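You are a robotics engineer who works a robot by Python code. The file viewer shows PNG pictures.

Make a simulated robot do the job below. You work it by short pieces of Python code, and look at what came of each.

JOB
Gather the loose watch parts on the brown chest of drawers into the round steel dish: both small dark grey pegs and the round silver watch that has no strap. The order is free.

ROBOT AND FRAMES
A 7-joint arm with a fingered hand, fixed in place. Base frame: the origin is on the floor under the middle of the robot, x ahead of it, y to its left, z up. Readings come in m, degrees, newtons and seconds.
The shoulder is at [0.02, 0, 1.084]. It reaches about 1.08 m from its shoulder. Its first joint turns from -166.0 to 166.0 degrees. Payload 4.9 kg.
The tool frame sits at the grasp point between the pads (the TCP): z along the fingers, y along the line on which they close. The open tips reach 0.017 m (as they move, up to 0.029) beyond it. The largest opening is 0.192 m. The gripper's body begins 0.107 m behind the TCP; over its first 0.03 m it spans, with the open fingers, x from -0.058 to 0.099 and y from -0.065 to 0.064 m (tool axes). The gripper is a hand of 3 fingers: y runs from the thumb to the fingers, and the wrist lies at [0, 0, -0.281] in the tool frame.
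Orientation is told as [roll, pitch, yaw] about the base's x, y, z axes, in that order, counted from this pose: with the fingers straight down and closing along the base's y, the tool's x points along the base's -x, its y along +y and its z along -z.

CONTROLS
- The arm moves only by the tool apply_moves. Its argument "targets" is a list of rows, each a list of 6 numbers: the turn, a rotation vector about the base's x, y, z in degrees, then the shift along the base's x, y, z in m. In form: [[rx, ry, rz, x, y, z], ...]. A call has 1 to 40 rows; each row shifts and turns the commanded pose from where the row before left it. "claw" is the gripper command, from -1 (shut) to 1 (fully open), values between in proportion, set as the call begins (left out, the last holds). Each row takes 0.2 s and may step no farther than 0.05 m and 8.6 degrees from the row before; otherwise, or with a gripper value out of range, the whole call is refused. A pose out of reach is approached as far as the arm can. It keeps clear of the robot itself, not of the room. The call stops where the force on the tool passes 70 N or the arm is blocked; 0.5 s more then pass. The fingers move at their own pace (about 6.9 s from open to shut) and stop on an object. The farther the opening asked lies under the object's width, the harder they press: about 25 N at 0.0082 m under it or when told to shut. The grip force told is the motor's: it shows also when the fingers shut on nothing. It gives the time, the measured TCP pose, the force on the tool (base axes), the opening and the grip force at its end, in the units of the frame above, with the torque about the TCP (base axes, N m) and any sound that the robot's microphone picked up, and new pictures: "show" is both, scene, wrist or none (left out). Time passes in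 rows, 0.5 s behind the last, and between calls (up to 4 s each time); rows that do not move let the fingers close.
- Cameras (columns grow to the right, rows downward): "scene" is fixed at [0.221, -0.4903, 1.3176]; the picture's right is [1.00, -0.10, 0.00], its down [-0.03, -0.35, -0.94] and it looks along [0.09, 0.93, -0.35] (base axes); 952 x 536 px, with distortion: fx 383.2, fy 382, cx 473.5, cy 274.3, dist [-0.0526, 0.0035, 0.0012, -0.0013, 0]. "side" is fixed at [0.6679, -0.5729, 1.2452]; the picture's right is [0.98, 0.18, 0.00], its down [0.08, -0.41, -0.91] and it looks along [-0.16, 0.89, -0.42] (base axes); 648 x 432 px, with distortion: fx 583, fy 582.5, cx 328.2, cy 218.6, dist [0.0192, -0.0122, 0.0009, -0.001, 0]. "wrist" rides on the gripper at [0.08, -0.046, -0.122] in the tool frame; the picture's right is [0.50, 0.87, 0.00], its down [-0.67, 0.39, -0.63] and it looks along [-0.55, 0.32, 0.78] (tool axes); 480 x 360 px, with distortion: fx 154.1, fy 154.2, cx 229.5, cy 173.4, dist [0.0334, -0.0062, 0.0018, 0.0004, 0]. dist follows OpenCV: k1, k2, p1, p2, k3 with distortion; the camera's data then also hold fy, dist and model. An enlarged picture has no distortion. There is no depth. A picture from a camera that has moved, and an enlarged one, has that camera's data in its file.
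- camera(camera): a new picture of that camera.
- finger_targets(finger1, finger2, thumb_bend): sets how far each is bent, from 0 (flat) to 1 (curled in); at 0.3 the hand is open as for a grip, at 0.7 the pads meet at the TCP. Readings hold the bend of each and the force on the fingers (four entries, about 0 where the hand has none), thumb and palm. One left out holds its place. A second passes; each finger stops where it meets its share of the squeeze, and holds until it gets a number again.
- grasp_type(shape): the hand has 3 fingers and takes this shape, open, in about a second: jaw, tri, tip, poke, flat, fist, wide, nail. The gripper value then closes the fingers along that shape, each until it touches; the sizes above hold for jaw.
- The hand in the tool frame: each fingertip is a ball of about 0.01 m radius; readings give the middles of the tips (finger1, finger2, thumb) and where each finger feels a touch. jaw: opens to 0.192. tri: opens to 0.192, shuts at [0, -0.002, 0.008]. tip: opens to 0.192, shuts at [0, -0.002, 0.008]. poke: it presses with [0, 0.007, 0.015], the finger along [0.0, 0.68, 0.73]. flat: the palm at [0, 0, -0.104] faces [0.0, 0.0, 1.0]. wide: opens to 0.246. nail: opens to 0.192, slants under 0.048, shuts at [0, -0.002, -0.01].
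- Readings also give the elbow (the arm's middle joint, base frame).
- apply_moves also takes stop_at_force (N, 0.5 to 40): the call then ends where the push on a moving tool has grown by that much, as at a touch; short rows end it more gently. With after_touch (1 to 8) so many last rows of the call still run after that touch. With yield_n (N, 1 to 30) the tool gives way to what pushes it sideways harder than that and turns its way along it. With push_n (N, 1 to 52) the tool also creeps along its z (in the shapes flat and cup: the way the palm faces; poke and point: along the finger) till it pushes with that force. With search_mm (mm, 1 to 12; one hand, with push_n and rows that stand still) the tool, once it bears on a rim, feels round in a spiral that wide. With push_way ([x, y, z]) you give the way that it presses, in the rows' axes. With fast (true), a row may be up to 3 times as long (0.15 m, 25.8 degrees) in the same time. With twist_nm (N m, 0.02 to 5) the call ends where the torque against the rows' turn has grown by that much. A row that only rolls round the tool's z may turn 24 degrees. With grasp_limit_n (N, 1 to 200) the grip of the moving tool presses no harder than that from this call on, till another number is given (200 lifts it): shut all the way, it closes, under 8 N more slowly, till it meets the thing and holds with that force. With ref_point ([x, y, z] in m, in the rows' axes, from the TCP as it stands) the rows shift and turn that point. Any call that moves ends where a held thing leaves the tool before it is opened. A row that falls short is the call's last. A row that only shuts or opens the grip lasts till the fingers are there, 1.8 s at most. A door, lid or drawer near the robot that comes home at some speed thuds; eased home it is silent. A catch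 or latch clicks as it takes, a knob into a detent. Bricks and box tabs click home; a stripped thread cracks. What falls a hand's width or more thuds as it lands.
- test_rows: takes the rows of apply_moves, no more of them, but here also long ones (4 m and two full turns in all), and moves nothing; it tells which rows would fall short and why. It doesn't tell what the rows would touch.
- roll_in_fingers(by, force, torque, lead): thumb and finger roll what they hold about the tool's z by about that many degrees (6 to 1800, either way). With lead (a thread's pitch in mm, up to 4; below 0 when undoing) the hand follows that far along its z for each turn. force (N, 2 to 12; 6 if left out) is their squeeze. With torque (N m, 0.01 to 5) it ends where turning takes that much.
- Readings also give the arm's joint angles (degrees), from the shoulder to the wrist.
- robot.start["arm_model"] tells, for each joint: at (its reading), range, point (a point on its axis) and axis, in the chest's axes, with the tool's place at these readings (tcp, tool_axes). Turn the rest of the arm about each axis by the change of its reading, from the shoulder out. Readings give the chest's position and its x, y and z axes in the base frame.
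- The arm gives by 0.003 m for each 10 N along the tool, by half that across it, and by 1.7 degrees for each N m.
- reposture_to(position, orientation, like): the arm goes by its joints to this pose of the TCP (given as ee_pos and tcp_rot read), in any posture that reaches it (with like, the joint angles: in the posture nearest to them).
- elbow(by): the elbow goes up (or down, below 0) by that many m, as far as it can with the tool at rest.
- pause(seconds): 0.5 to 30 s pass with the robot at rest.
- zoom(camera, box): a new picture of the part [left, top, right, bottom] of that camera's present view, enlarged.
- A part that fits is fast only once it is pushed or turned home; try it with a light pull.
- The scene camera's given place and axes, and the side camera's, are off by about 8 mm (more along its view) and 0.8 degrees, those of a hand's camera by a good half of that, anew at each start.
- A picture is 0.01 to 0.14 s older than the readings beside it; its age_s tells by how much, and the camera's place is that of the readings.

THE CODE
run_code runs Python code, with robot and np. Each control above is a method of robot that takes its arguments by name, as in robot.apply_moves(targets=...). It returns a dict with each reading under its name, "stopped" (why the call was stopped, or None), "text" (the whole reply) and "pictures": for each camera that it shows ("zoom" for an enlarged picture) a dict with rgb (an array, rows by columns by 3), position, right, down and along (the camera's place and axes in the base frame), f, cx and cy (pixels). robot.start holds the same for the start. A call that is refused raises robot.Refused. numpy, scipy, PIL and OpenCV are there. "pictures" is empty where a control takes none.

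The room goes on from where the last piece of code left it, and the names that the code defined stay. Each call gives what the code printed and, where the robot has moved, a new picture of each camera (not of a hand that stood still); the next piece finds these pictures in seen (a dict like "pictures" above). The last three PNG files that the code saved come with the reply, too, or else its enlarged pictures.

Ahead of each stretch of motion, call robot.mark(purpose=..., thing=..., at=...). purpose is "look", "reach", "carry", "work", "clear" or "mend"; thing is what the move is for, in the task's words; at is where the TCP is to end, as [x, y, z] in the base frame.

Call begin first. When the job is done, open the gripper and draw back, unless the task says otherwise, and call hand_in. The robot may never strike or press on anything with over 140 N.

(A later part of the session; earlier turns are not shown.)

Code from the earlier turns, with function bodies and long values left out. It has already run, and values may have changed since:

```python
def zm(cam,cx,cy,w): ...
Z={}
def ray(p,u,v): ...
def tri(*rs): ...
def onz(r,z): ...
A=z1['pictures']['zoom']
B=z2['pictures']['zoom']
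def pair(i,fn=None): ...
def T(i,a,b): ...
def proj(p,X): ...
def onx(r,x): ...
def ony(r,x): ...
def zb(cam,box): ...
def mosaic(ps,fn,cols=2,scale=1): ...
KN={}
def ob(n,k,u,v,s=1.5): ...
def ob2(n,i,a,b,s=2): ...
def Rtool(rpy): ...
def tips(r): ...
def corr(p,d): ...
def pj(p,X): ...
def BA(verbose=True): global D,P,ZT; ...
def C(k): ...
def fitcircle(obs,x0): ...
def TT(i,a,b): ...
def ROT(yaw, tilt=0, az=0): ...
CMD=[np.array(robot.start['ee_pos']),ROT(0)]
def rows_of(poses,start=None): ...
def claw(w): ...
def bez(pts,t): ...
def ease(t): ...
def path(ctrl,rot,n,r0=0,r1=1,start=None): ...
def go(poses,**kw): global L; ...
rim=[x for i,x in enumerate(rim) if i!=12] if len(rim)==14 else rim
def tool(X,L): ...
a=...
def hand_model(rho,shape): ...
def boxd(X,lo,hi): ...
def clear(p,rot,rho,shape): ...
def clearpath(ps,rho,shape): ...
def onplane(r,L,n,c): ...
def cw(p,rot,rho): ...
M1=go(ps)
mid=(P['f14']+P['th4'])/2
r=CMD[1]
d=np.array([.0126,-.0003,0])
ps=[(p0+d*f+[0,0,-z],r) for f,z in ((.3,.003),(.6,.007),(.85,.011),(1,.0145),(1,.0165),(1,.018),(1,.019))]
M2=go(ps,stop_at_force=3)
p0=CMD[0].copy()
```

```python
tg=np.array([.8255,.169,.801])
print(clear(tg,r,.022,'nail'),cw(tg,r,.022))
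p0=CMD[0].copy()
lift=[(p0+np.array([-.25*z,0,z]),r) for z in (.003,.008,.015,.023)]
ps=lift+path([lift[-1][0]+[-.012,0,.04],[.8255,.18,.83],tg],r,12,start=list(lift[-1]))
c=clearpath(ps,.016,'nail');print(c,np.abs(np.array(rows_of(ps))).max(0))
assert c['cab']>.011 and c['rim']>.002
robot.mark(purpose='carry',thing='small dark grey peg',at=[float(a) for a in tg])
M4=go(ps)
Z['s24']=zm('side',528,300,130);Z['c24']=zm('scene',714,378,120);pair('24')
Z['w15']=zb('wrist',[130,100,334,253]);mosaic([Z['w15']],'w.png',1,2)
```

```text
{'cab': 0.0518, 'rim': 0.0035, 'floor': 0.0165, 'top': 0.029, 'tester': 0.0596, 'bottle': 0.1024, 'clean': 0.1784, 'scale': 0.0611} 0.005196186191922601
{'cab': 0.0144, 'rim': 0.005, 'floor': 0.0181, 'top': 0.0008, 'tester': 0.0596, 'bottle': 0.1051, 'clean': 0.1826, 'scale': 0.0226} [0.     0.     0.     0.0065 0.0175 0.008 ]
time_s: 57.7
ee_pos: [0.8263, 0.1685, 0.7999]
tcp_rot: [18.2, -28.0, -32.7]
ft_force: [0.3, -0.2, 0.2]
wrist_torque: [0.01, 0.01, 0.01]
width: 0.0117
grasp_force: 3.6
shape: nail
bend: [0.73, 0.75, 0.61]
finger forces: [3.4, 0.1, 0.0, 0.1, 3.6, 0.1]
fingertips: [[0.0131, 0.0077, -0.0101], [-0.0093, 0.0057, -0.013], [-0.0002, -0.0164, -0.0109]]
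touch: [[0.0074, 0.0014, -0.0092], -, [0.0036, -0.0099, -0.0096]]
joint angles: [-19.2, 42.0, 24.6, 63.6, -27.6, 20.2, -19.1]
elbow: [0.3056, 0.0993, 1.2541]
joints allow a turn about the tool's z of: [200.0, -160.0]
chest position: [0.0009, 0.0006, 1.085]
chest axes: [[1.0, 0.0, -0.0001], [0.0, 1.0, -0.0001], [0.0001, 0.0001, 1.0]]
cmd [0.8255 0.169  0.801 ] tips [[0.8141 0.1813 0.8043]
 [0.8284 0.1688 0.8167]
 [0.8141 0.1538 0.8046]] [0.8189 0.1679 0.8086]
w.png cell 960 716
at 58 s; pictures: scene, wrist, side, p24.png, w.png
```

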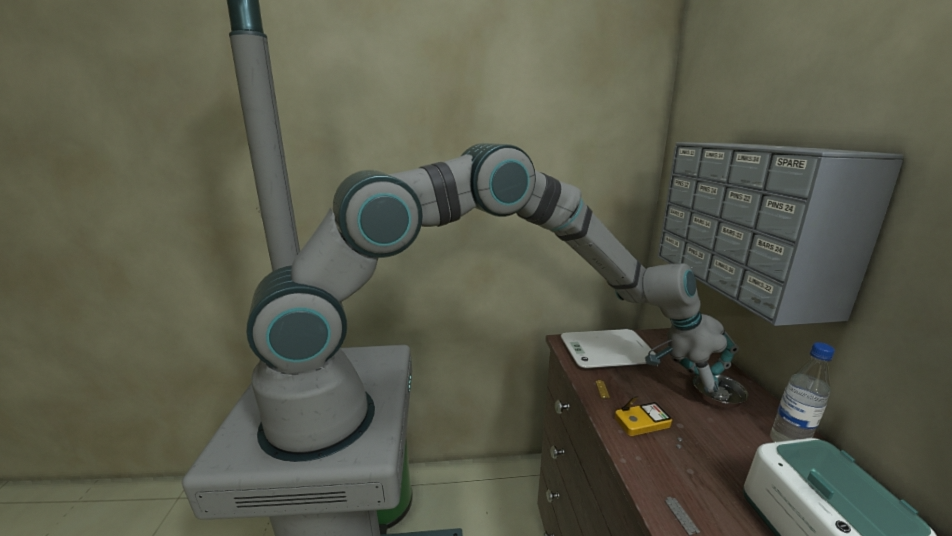

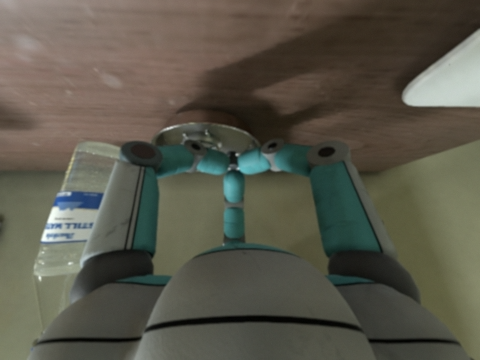

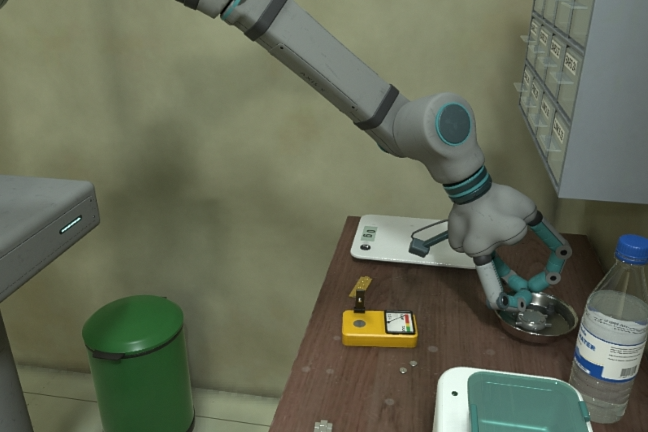

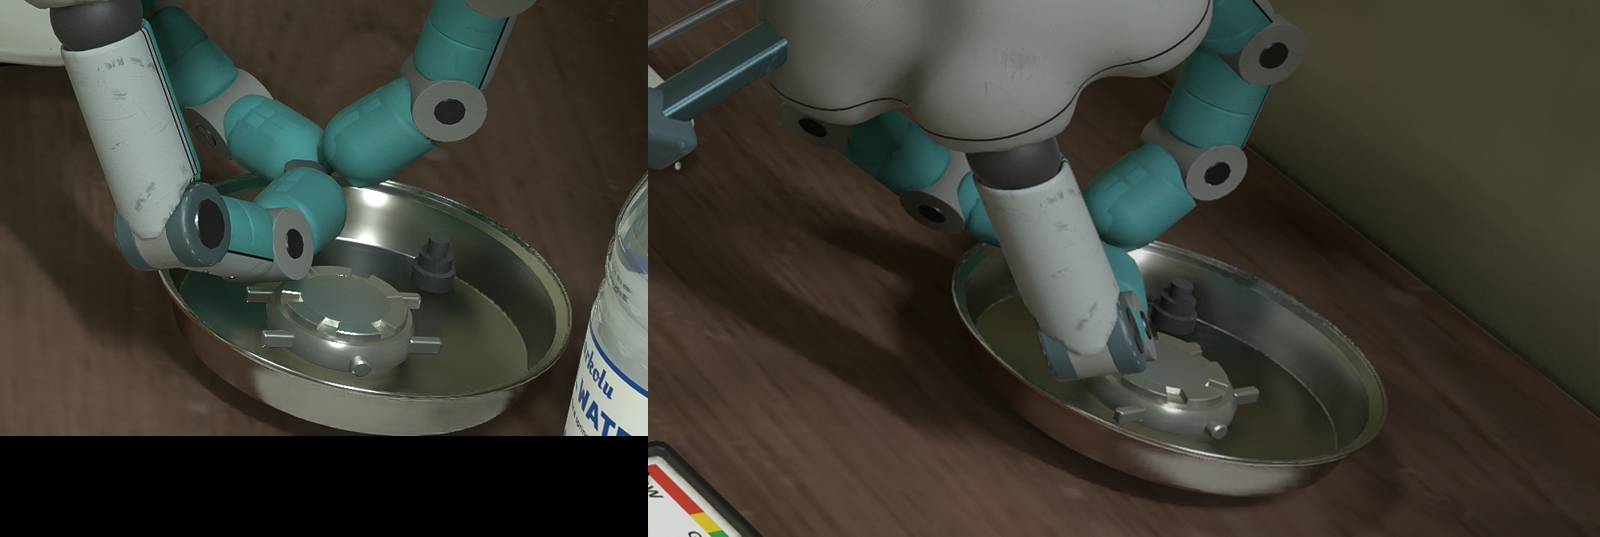

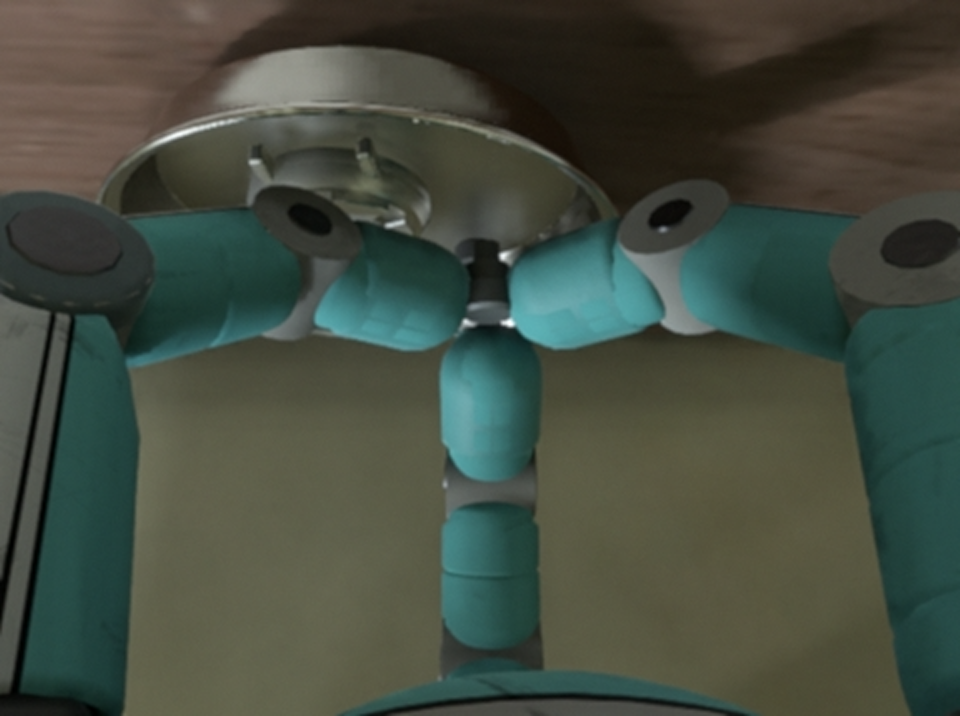

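```python
robot.mark(purpose='clear',thing='small dark grey peg',at=[float(a) for a in CMD[0]])
M5=go([(CMD[0],r)]*2,claw=claw(.021))
Z['s24']=zm('side',528,300,130);Z['c24']=zm('scene',714,378,120);pair('24')
Z['w15']=zb('wrist',[130,100,334,253]);mosaic([Z['w15']],'w.png',1,2)
```

```text
time_s: 58.8
ee_pos: [0.8264, 0.1685, 0.8001]
tcp_rot: [18.1, -28.0, -32.7]
ft_force: [0.0, -0.2, 0.2]
mean force: [0.16, 0.1, -0.19]
wrist_torque: [-0.02, 0.01, 0.01]
width: 0.0209
grasp_force: 0.1
shape: nail
bend: [0.72, 0.72, 0.59]
finger forces: [0.1, 0.0, 0.0, 0.1, 0.1, 0.0]
fingertips: [[0.0169, 0.0099, -0.0114], [-0.0162, 0.0086, -0.0105], [-0.0003, -0.0196, -0.0117]]
joint angles: [-19.2, 42.0, 24.6, 63.6, -27.6, 20.2, -19.0]
elbow: [0.3056, 0.0993, 1.2541]
joints allow a turn about the tool's z of: [200.0, -160.0]
chest position: [0.0009, 0.0006, 1.085]
chest axes: [[1.0, 0.0, -0.0001], [0.0, 1.0, -0.0001], [0.0001, 0.0001, 1.0]]
cmd [0.8255 0.169  0.801 ] tips [[0.8115 0.185  0.8044]
 [0.8361 0.1681 0.8189]
 [0.8126 0.1509 0.8047]] [0.8201 0.168  0.8093]
w.png cell 960 716
at 59 s; pictures: scene, wrist, side, p24.png, w.png
```

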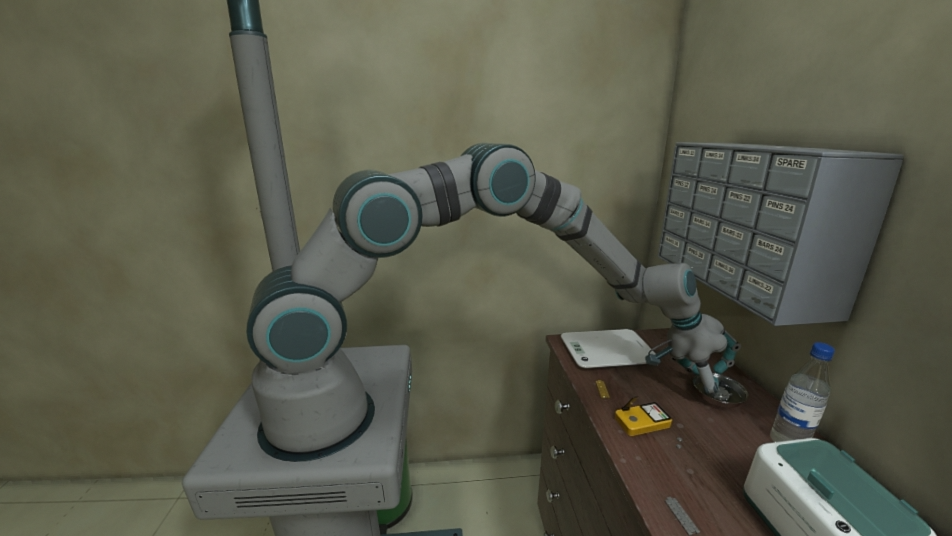

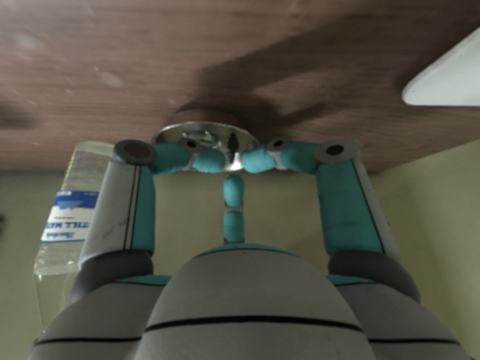

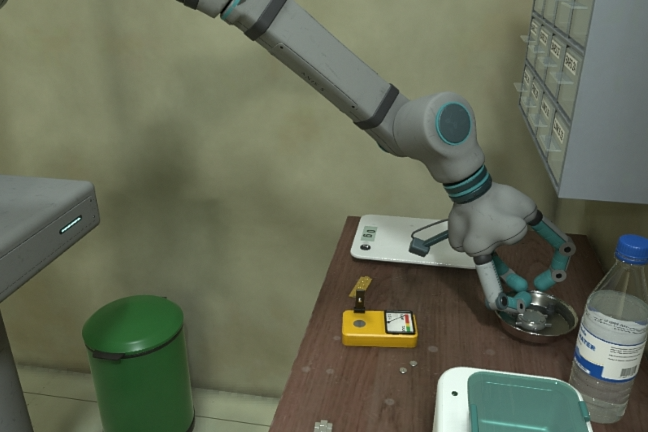

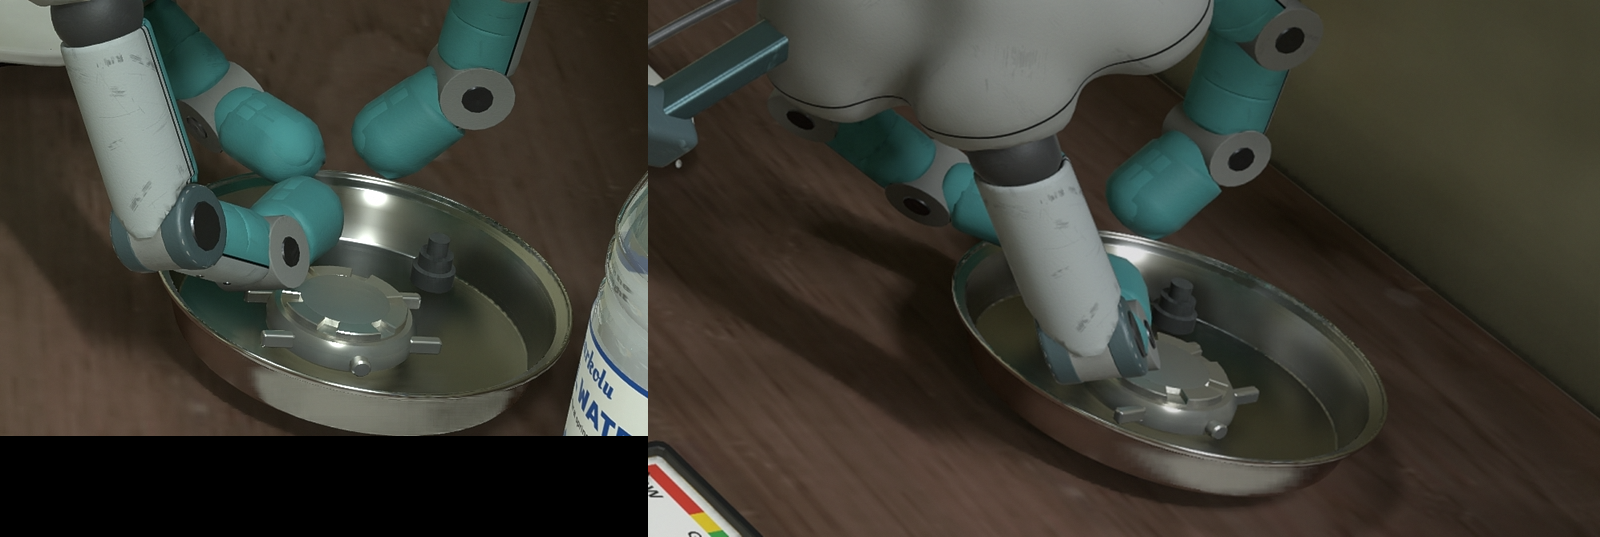

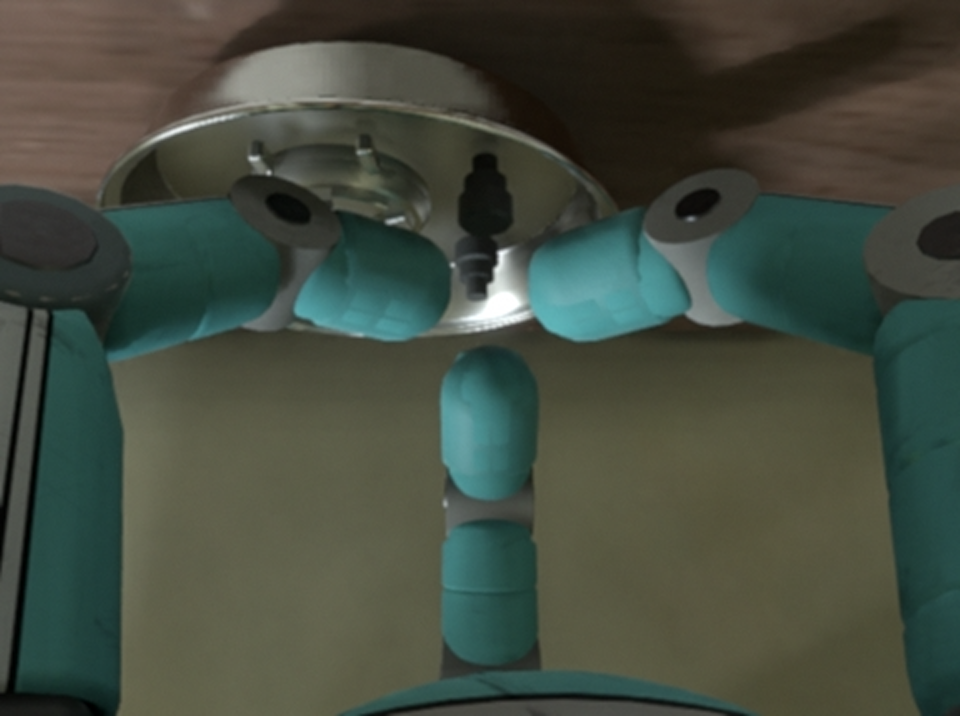

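```python
tg=[.60,.17,1.0]
ps=path([[.80,.169,.885],[.69,.17,.95],tg],ROT(-28),22,.35,1)
for i,(p,q) in enumerate(ps):
    rho=min(.106,.02+.0035*(i+3));c=clear(p,q,rho,'nail' if rho<.035 else 'jaw')
    k=min(c,key=c.get);print(i,k,c[k],c['cab'],end=' | ');assert c[k]>-.002 and c['cab']>.02
robot.mark(purpose='clear',thing='round steel dish',at=tg)
E=go(ps,claw=1)
Z['s25']=zm('side',535,315,108);Z['c25']=zm('scene',720,388,90);pair('25')
a=zb('scene',[560,320,800,536]);mosaic([B,a],'cmp.png',2)
```

```text
0 rim 0.0064 0.0471 | 1 rim 0.0099 0.0409 | 2 rim 0.0064 0.0339 | 3 rim 0.0165 0.027 | 4 cab 0.0218 0.0218 | 5 cab 0.0207 0.0207 | 6 cab 0.024 0.024 | 7 cab 0.0164 0.0164 | Traceback (most recent call last):
  File "code39", line 5, in <module>
    k=min(c,key=c.get);print(i,k,c[k],c['cab'],end=' | ');assert c[k]>-.002 and c['cab']>.02
                                                                 ^^^^^^^^^^^^^^^^^^^^^^^^^^^
AssertionError
at 59 s; pictures: none, as the robot has not moved
```

```python
tg=[.58,.17,.99]
ps=path([[.785,.169,.875],[.66,.17,.92],tg],ROT(-28),22,.5,1)
for i,(p,q) in enumerate(ps):
    rho=min(.106,.02+.0035*(i+3));c=clear(p,q,rho,'nail' if rho<.035 else 'jaw')
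    k=min(c,key=c.get);print(i,k,c[k],c['cab'],end=' | ');assert c[k]>.002 and c['cab']>.02
robot.mark(purpose='clear',thing='round steel dish',at=tg)
E=go(ps,claw=1)
Z['s25']=zm('side',535,315,108);Z['c25']=zm('scene',720,388,90);pair('25')
a=zb('scene',[560,320,800,536]);mosaic([B,a],'cmp.png',2)
```

```text
0 rim 0.0059 0.0478 | 1 rim 0.0079 0.0428 | 2 rim 0.005 0.0375 | 3 rim 0.0146 0.033 | 4 rim 0.0184 0.0308 | 5 rim 0.0257 0.0325 | 6 cab 0.0373 0.0373 | 7 cab 0.032 0.032 | 8 cab 0.0259 0.0259 | 9 cab 0.0237 0.0237 | 10 cab 0.0305 0.0305 | 11 cab 0.0355 0.0355 | 12 cab 0.0392 0.0392 | 13 cab 0.0435 0.0435 | 14 cab 0.0493 0.0493 | 15 cab 0.0556 0.0556 | 16 cab 0.0617 0.0617 | 17 cab 0.0673 0.0673 | 18 cab 0.0719 0.0719 | 19 cab 0.0754 0.0754 | 20 cab 0.0777 0.0777 | 21 cab 0.0785 0.0785 | time_s: 63.7
ee_pos: [0.5813, 0.1699, 0.99]
tcp_rot: [0.2, -0.2, -28.1]
ft_force: [0.5, -0.5, 0.2]
wrist_torque: [0.02, -0.02, 0.0]
width: 0.192
grasp_force: 0.1
shape: nail
bend: [0.3, 0.3, 0.27]
finger forces: [0.1, 0.0, 0.0, 0.0, 0.0, 0.0]
fingertips: [[0.0907, 0.0531, 0.0077], [-0.0925, 0.0524, 0.0067], [-0.0002, -0.1054, 0.0075]]
joint angles: [-23.5, 14.9, 16.6, 80.5, 0.0, 67.7, -38.4]
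elbow: [0.1817, 0.068, 1.3895]
joints allow a turn about the tool's z of: [210.0, -130.0]
chest position: [0.0009, 0.0005, 1.085]
chest axes: [[1.0, 0.0, -0.0001], [0.0, 1.0, 0.0], [0.0001, 0.0, 1.0]]
cmd [0.58 0.17 0.99] tips [[0.5263 0.2595 0.9822]
 [0.6876 0.1726 0.9838]
 [0.5319 0.0768 0.9821]] [0.5819 0.1696 0.9827]
cmp.png cell 952 537
at 64 s; pictures: scene, wrist, side, p25.png, cmp.png
```

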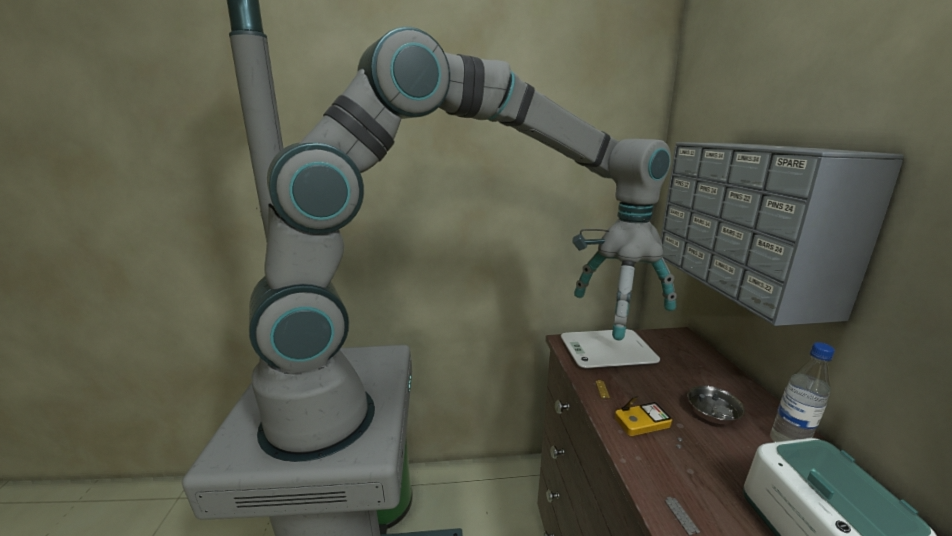

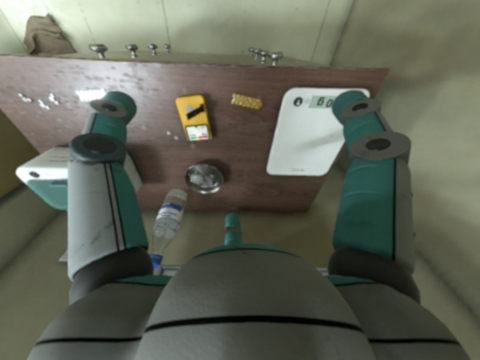

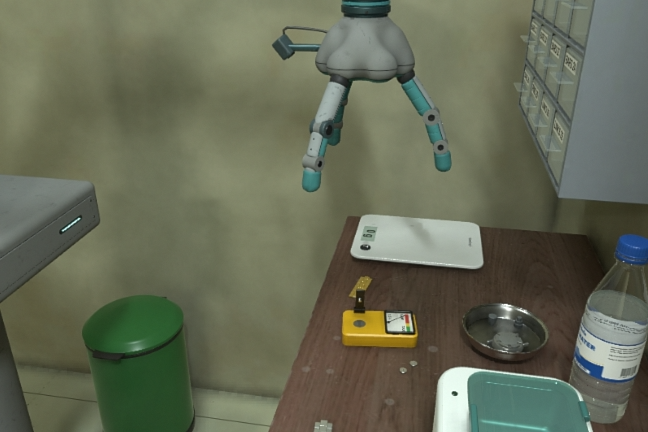

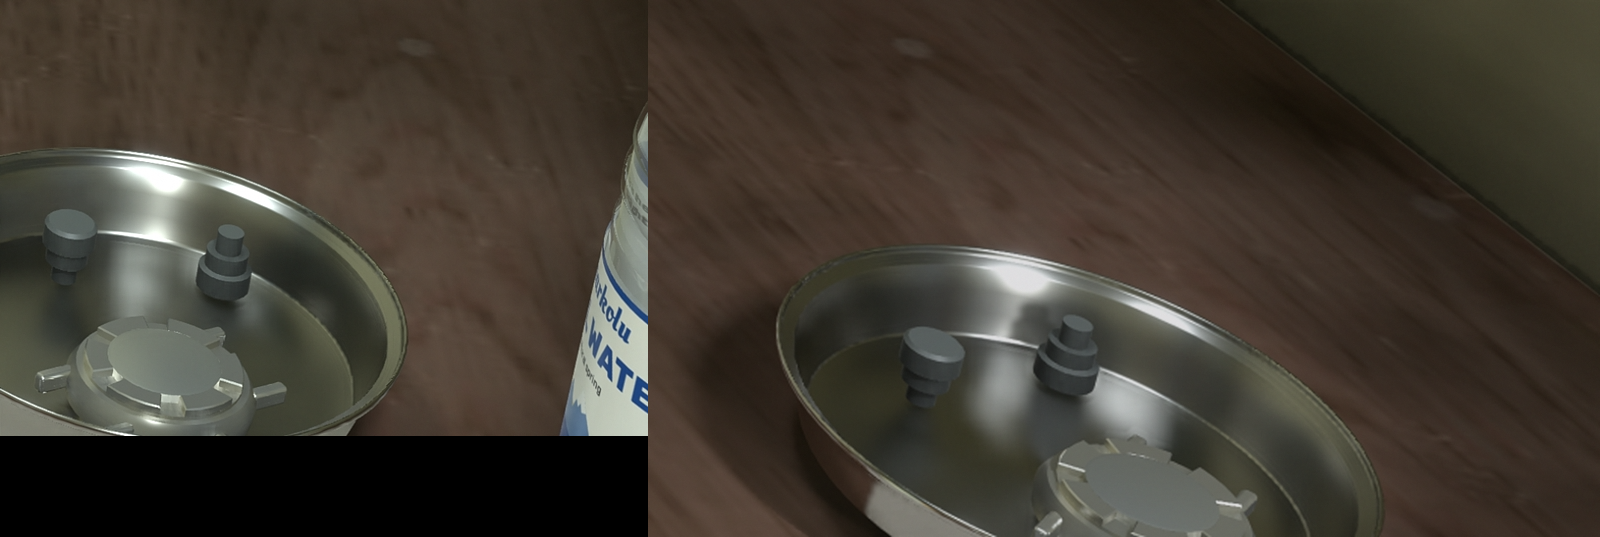

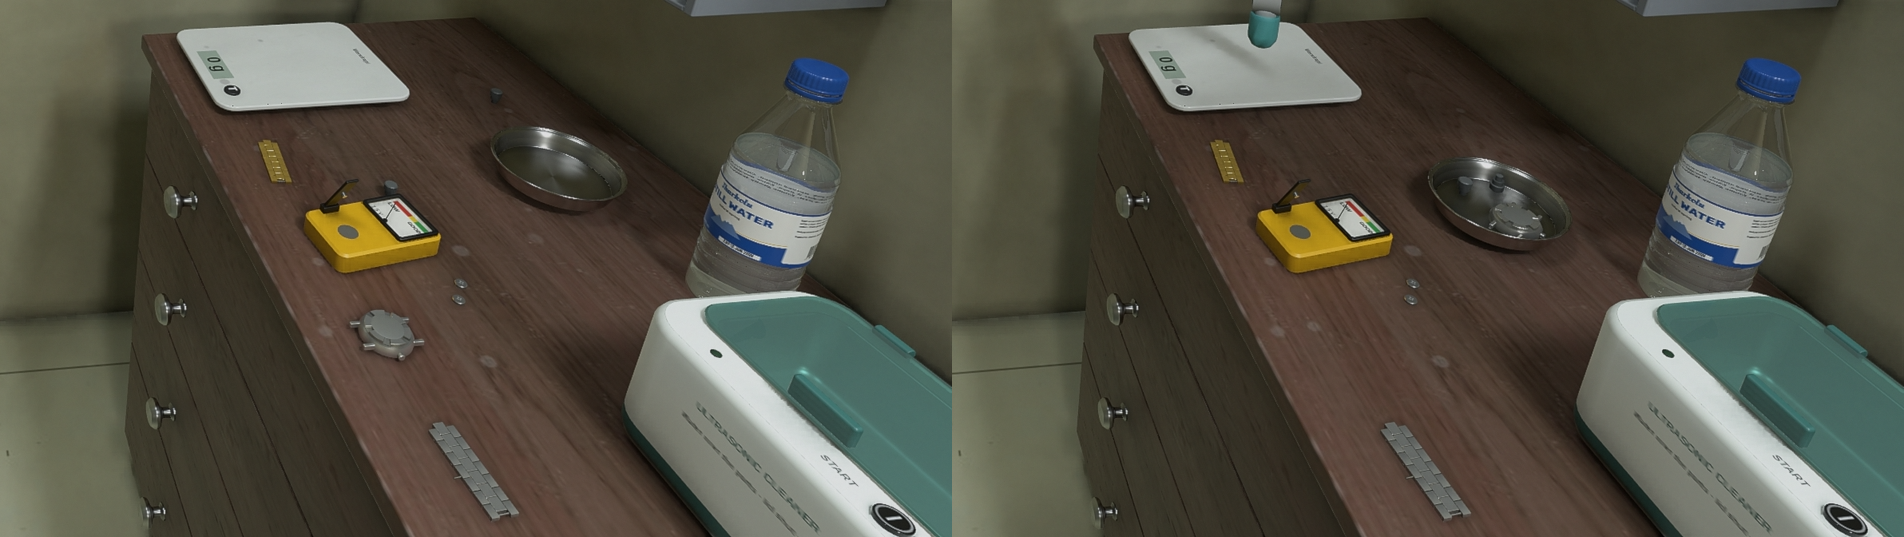

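```python
Z['s26']=zm('side',505,333,108);Z['c26']=zm('scene',714,405,90);pair('26')
Z['w16']=zb('wrist',[165,148,245,208]);mosaic([Z['w16']],'w.png',1,2)
print('peg2',TT('25',(69,221),(933,342)),'peg1 stem',TT('25',(231,232),(1077,323)),'before',TT('24',(438,239),(1182,285)),'watch',TT('25',(163,361),(1152,492)))
print('peg2 before',onz(ray(C('w15'),485/2,159/2),.7745))
```

```text
w.png cell 960 716
peg2 (array([0.7698, 0.1216, 0.7912]), [0.0001, 0.0001]) peg1 stem (array([0.8056, 0.1249, 0.7908]), [0.0, 0.0]) before (array([0.8528, 0.167 , 0.7912]), [0.0001, 0.0001]) watch (array([0.7865, 0.0763, 0.7882]), [0.0001, 0.0001])
peg2 before [0.815  0.1688 0.7745]
at 64 s; pictures: p26.png, w.png
```

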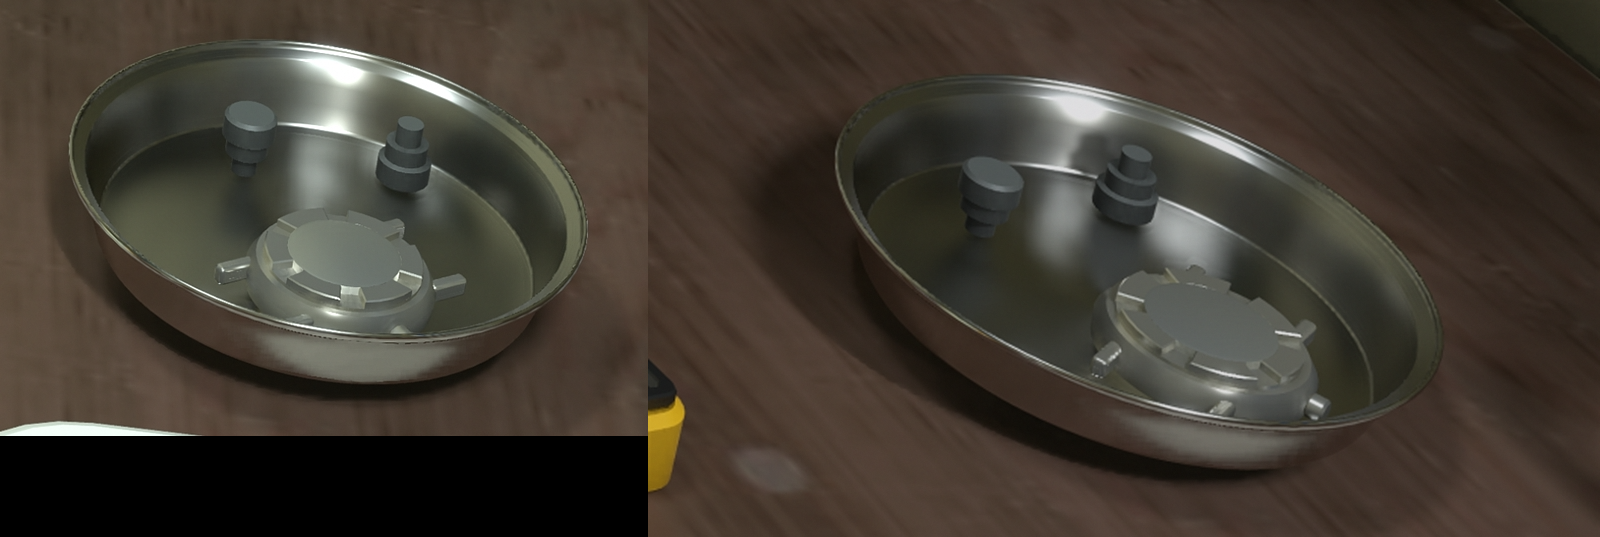

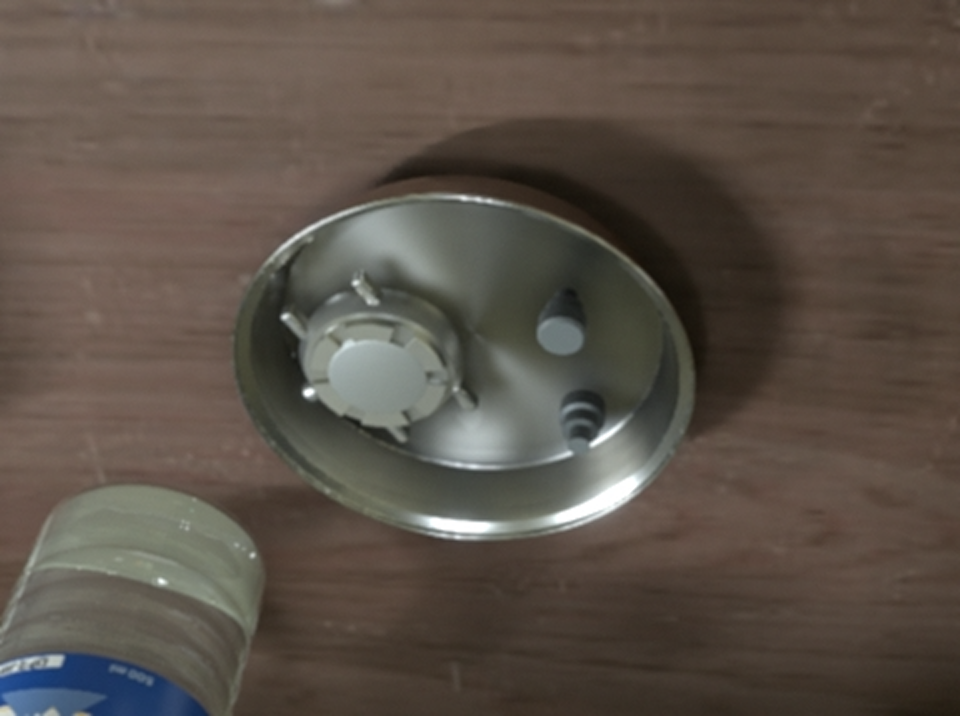

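```python
rim2=[('s26',*uv) for uv in [(69,148),(588,232),(260,39),(400,342)]]+[('c26',u-648,v) for u,v in [(835,160),(1444,335),(990,74),(1290,431)]]+[('w16',u/2,v/2) for u,v in [(233,345),(695,385),(490,540),(440,193)]]
R2=fitcircle(rim2,[.78,.1,.79,.055]);R1=fitcircle(rim[:-1],[.83,.15,.78,.05]);print(R1,R2)
c0=R2[0][:2];c1=R1[0][:2];dist=np.linalg.norm(c1-c0);u=(c1-c0)/dist;n=np.array([u[1],-u[0]]);print(dist,u)
DC=c0.copy()
rp=ROT(-36,-6,-6);Mp=rp.as_matrix()@np.diag([-1,1,-1]);ft=np.array(E['fingertips'])
Tc=c0+.006*n-.0655*u
tip0=np.r_[Tc-.013*u,.783];tcp0=tip0-Mp@ft[1];tcp1=tcp0+np.r_[u*(dist+.013),0]
print(tcp0,tcp1,tcp0+ft@Mp.T,tcp1+ft@Mp.T)
ps=path([[.60,.10,.97],tcp0+[0,0,.11],tcp0],rp,14,0,.7)
print(clearpath(ps,.106,'jaw')['cab'],clear(tcp1,rp,.06,'jaw')['cab'],np.abs(np.array(rows_of(ps))).max(0))
robot.mark(purpose='mend',thing='round steel dish',at=[float(a) for a in tcp0])
Q1=go(ps)
Z['s27']=zm('side',460,335,260);Z['c27']=zm('scene',680,415,220);pair('27')
```

```text
(array([0.828 , 0.1424, 0.7912, 0.0551]), np.float64(0.001165624322889379)) (array([0.7846, 0.0986, 0.7909, 0.0552]), np.float64(0.0010773117051346426))
0.061655331578798545 [0.7035 0.7107]
[0.6293 0.0505 0.8008] [0.6818 0.1035 0.8008] [[ 0.5866  0.1468  0.7986]
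 [ 0.7336  0.0386  0.783 ]
 [ 0.567  -0.0349  0.7988]] [[0.6391 0.1998 0.7986]
 [0.7862 0.0917 0.783 ]
 [0.6195 0.0182 0.7988]]
0.06 0.0312 [0.0282 0.8073 1.0752 0.0059 0.0146 0.0214]
time_s: 67.0
ee_pos: [0.631, 0.0511, 0.801]
tcp_rot: [-2.9, 5.1, -36.1]
ft_force: [0.5, 0.2, -0.5]
wrist_torque: [-0.02, -0.01, 0.03]
width: 0.192
grasp_force: 0.0
shape: nail
bend: [0.3, 0.3, 0.27]
finger forces: [0.1, 0.1, 0.0, 0.0, 0.0, 0.1]
fingertips: [[0.0907, 0.0531, 0.0077], [-0.0925, 0.0524, 0.0067], [-0.0002, -0.1054, 0.0075]]
joint angles: [-10.4, 35.1, 21.0, 70.3, 1.9, 59.2, -44.7]
elbow: [0.2918, 0.0504, 1.2994]
joints allow a turn about the tool's z of: [210.0, -120.0]
chest position: [0.0009, 0.0006, 1.085]
chest axes: [[1.0, 0.0, -0.0001], [0.0, 1.0, 0.0], [0.0001, 0.0, 1.0]]
cmd [0.6293 0.0505 0.8008] tips [[ 0.5883  0.1474  0.7987]
 [ 0.7354  0.0393  0.7835]
 [ 0.5688 -0.0343  0.7988]] [0.6308 0.0508 0.7937]
at 67 s; pictures: scene, wrist, side, p27.png
```

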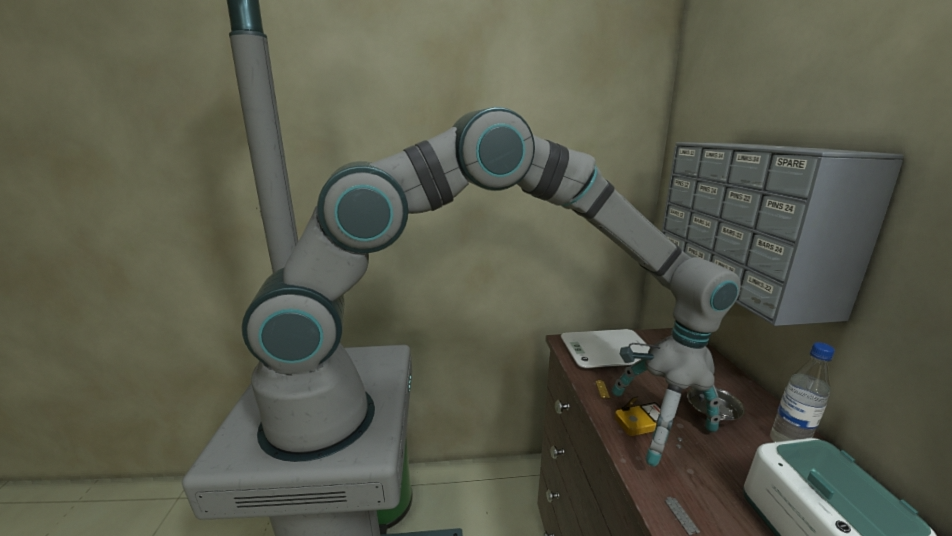

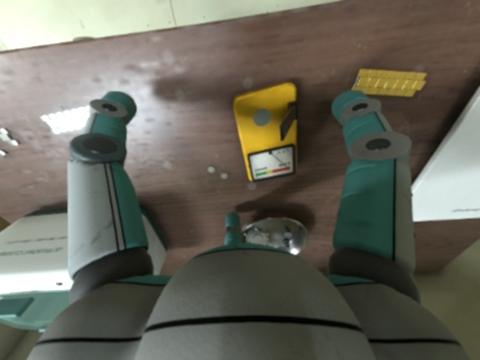

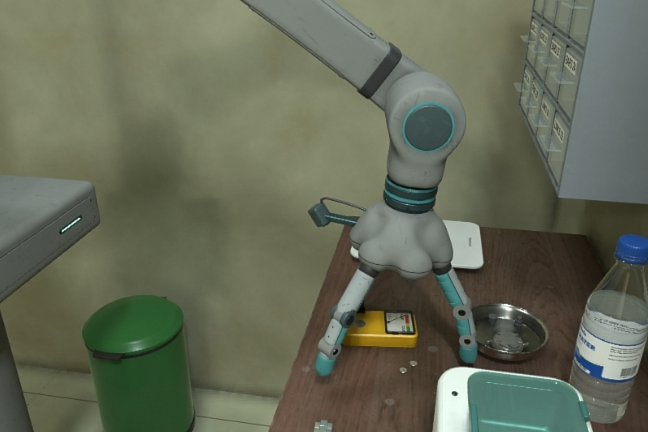

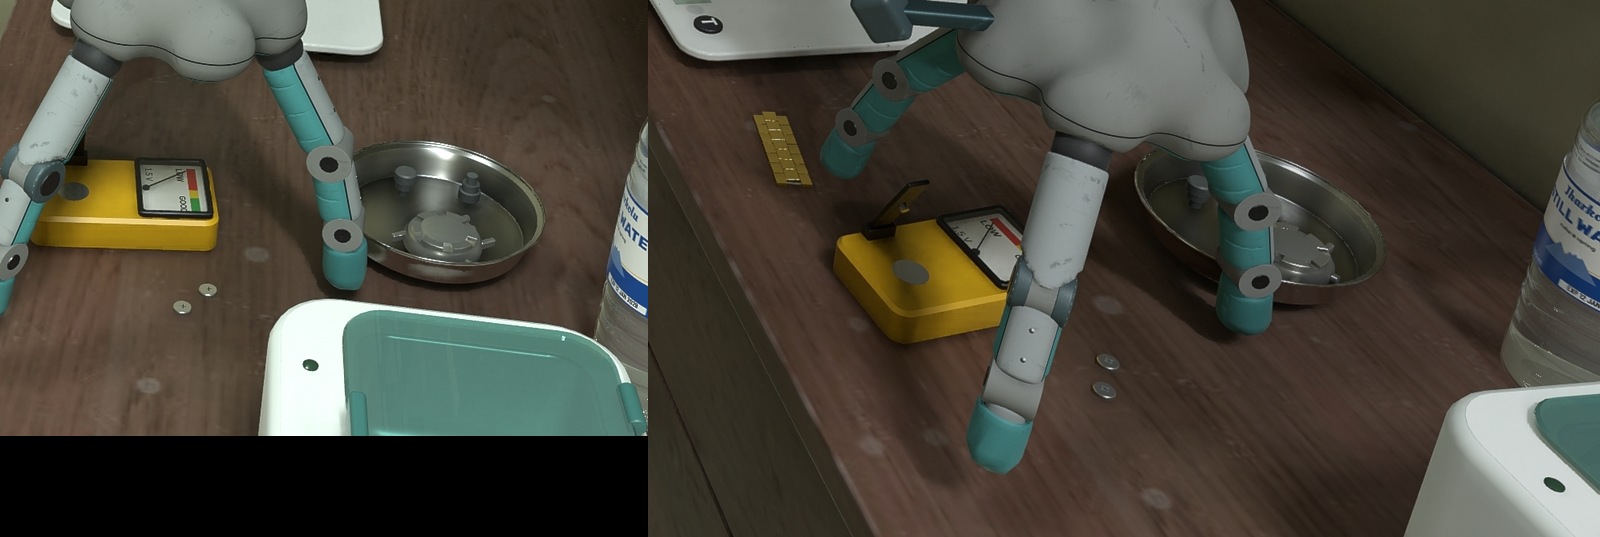

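```python
p0=CMD[0].copy();d=np.r_[u*(dist+.0115),0]
robot.mark(purpose='mend',thing='round steel dish',at=[float(a) for a in p0+d])
Q2=go([(p0+d*ease(i/18),rp) for i in range(1,19)],stop_at_force=8)
Z['s28']=zm('side',535,315,108);Z['c28']=zm('scene',720,388,90);pair('28')
Z['w17']=zb('wrist',[215,195,335,285]);mosaic([Z['w17']],'w.png',1,2)
```

```text
time_s: 70.8
ee_pos: [0.6812, 0.1018, 0.8015]
tcp_rot: [-2.9, 5.1, -36.4]
ft_force: [-1.4, -1.5, 0.2]
wrist_torque: [0.01, -0.06, -0.18]
width: 0.1918
grasp_force: 0.1
shape: nail
bend: [0.3, 0.3, 0.3]
finger forces: [0.1, 2.3, 0.0, 0.0, 0.0, 0.1]
fingertips: [[0.0907, 0.0531, 0.0077], [-0.0918, 0.0532, 0.0078], [-0.0002, -0.1058, 0.0078]]
touch: [-, [-0.093, 0.0607, -0.0016], -]
joint angles: [-13.8, 46.3, 16.1, 57.4, 2.2, 65.7, -40.9]
elbow: [0.3184, 0.0752, 1.257]
joints allow a turn about the tool's z of: [210.0, -130.0]
chest position: [0.0009, 0.0005, 1.085]
chest axes: [[1.0, 0.0, -0.0001], [0.0, 1.0, 0.0], [0.0001, 0.0, 1.0]]
cmd [0.6808 0.1024 0.8008] tips [[0.639  0.1983 0.7992]
 [0.7853 0.0905 0.7829]
 [0.6182 0.0164 0.7991]] [0.6809 0.1018 0.7937]
w.png cell 960 716
at 71 s; pictures: scene, wrist, side, p28.png, w.png
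```

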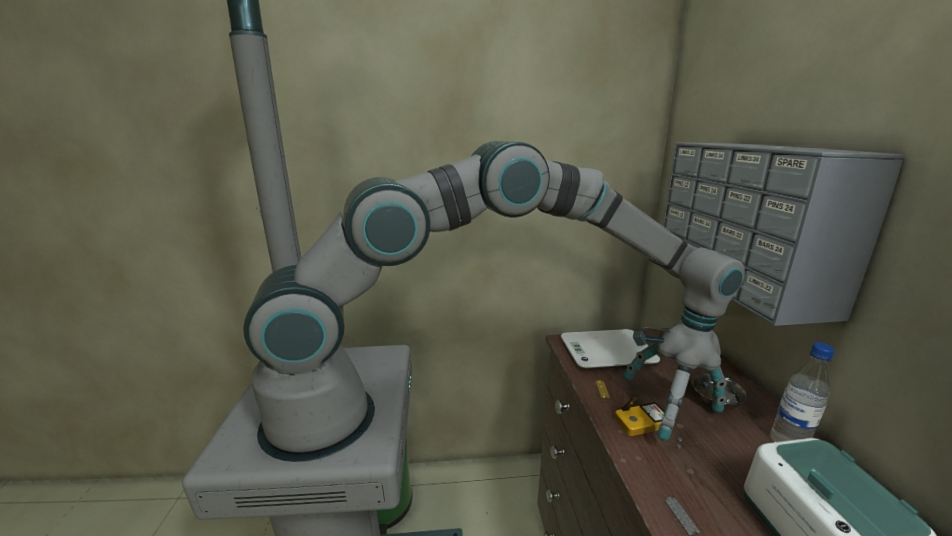

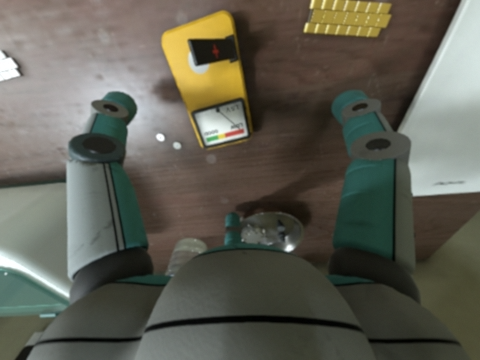

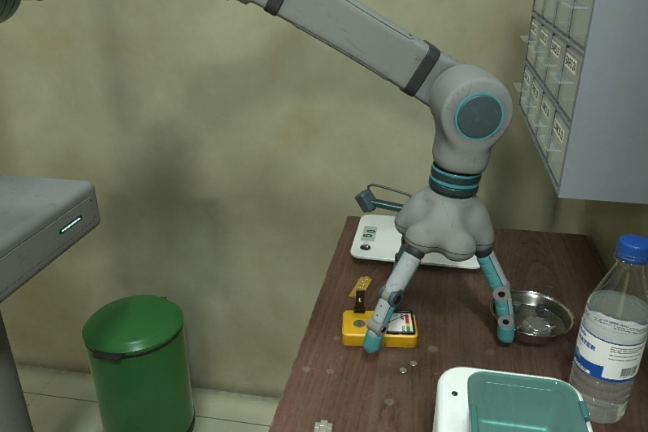

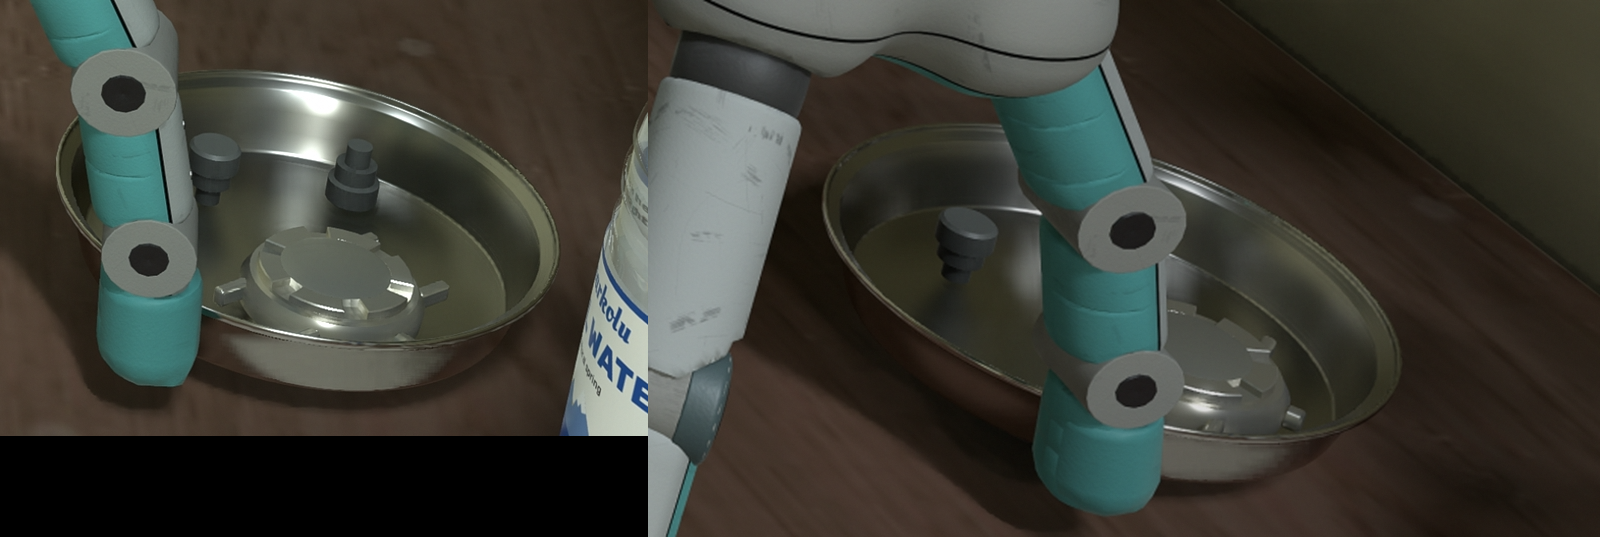

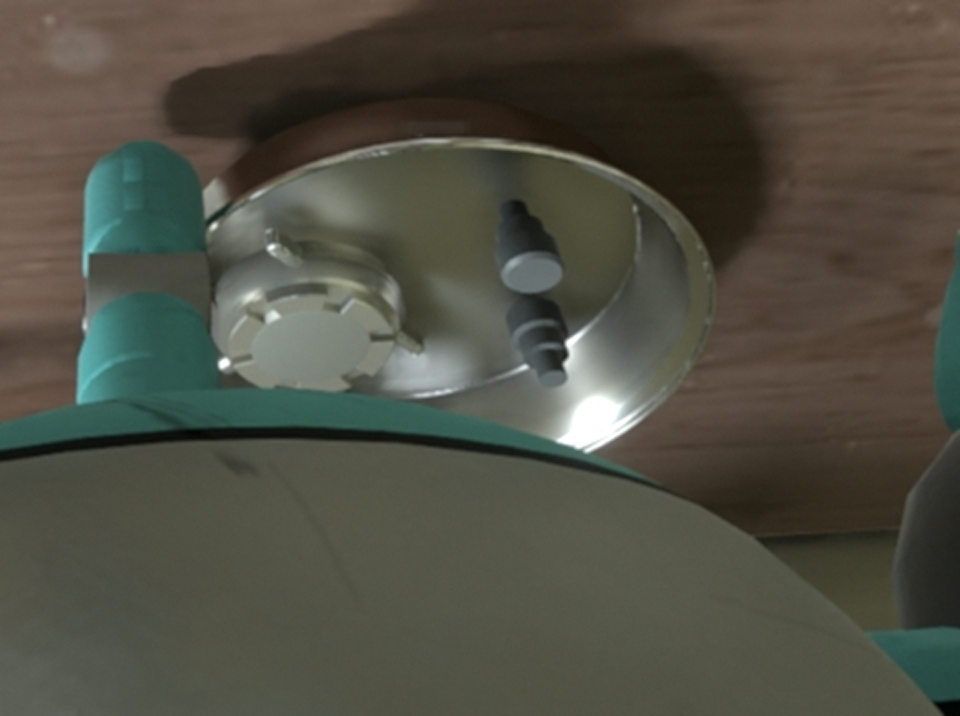

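```python
p0=CMD[0].copy();tg=[.59,.06,.99]
robot.mark(purpose='clear',thing='round steel dish',at=tg)
ps=path([p0+np.r_[-.04*u,0],p0+np.r_[-.045*u,.08],tg],rp,12)
Q3=go(ps)
Z['s29']=zm('side',535,315,108);Z['c29']=zm('scene',720,388,90);pair('29')
a=zb('scene',[560,320,800,536]);b=zb('side',[300,250,600,432]);mosaic([B,a,A,b],'cmp.png',2)
mosaic([Z['c6'],zm('scene',770,240,360)],'cab.png',2)
```

```text
time_s: 73.6
ee_pos: [0.5902, 0.0606, 0.9886]
tcp_rot: [-2.8, 5.0, -36.1]
ft_force: [0.9, 0.6, 0.4]
wrist_torque: [-0.02, 0.0, 0.0]
width: 0.1914
grasp_force: 0.1
shape: nail
bend: [0.3, 0.29, 0.3]
finger forces: [0.0, 0.0, 0.0, 0.0, 0.0, 0.0]
fingertips: [[0.0907, 0.0531, 0.0077], [-0.0923, 0.054, 0.0068], [-0.0002, -0.1058, 0.0078]]
joint angles: [-12.0, 17.9, 16.1, 76.9, 1.9, 74.6, -42.6]
elbow: [0.2025, 0.0408, 1.3825]
joints allow a turn about the tool's z of: [210.0, -130.0]
chest position: [0.0009, 0.0006, 1.085]
chest axes: [[1.0, 0.0, -0.0001], [0.0, 1.0, 0.0], [0.0001, 0.0, 1.0]]
cmd [0.59 0.06 0.99] tips [[ 0.5475  0.1569  0.9863]
 [ 0.6954  0.0502  0.9712]
 [ 0.5277 -0.0251  0.986 ]] [0.5902 0.0607 0.9811]
cmp.png cell 952 537
cab.png cell 952 537
at 74 s; pictures: scene, wrist, side, p29.png, cmp.png, cab.png
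```

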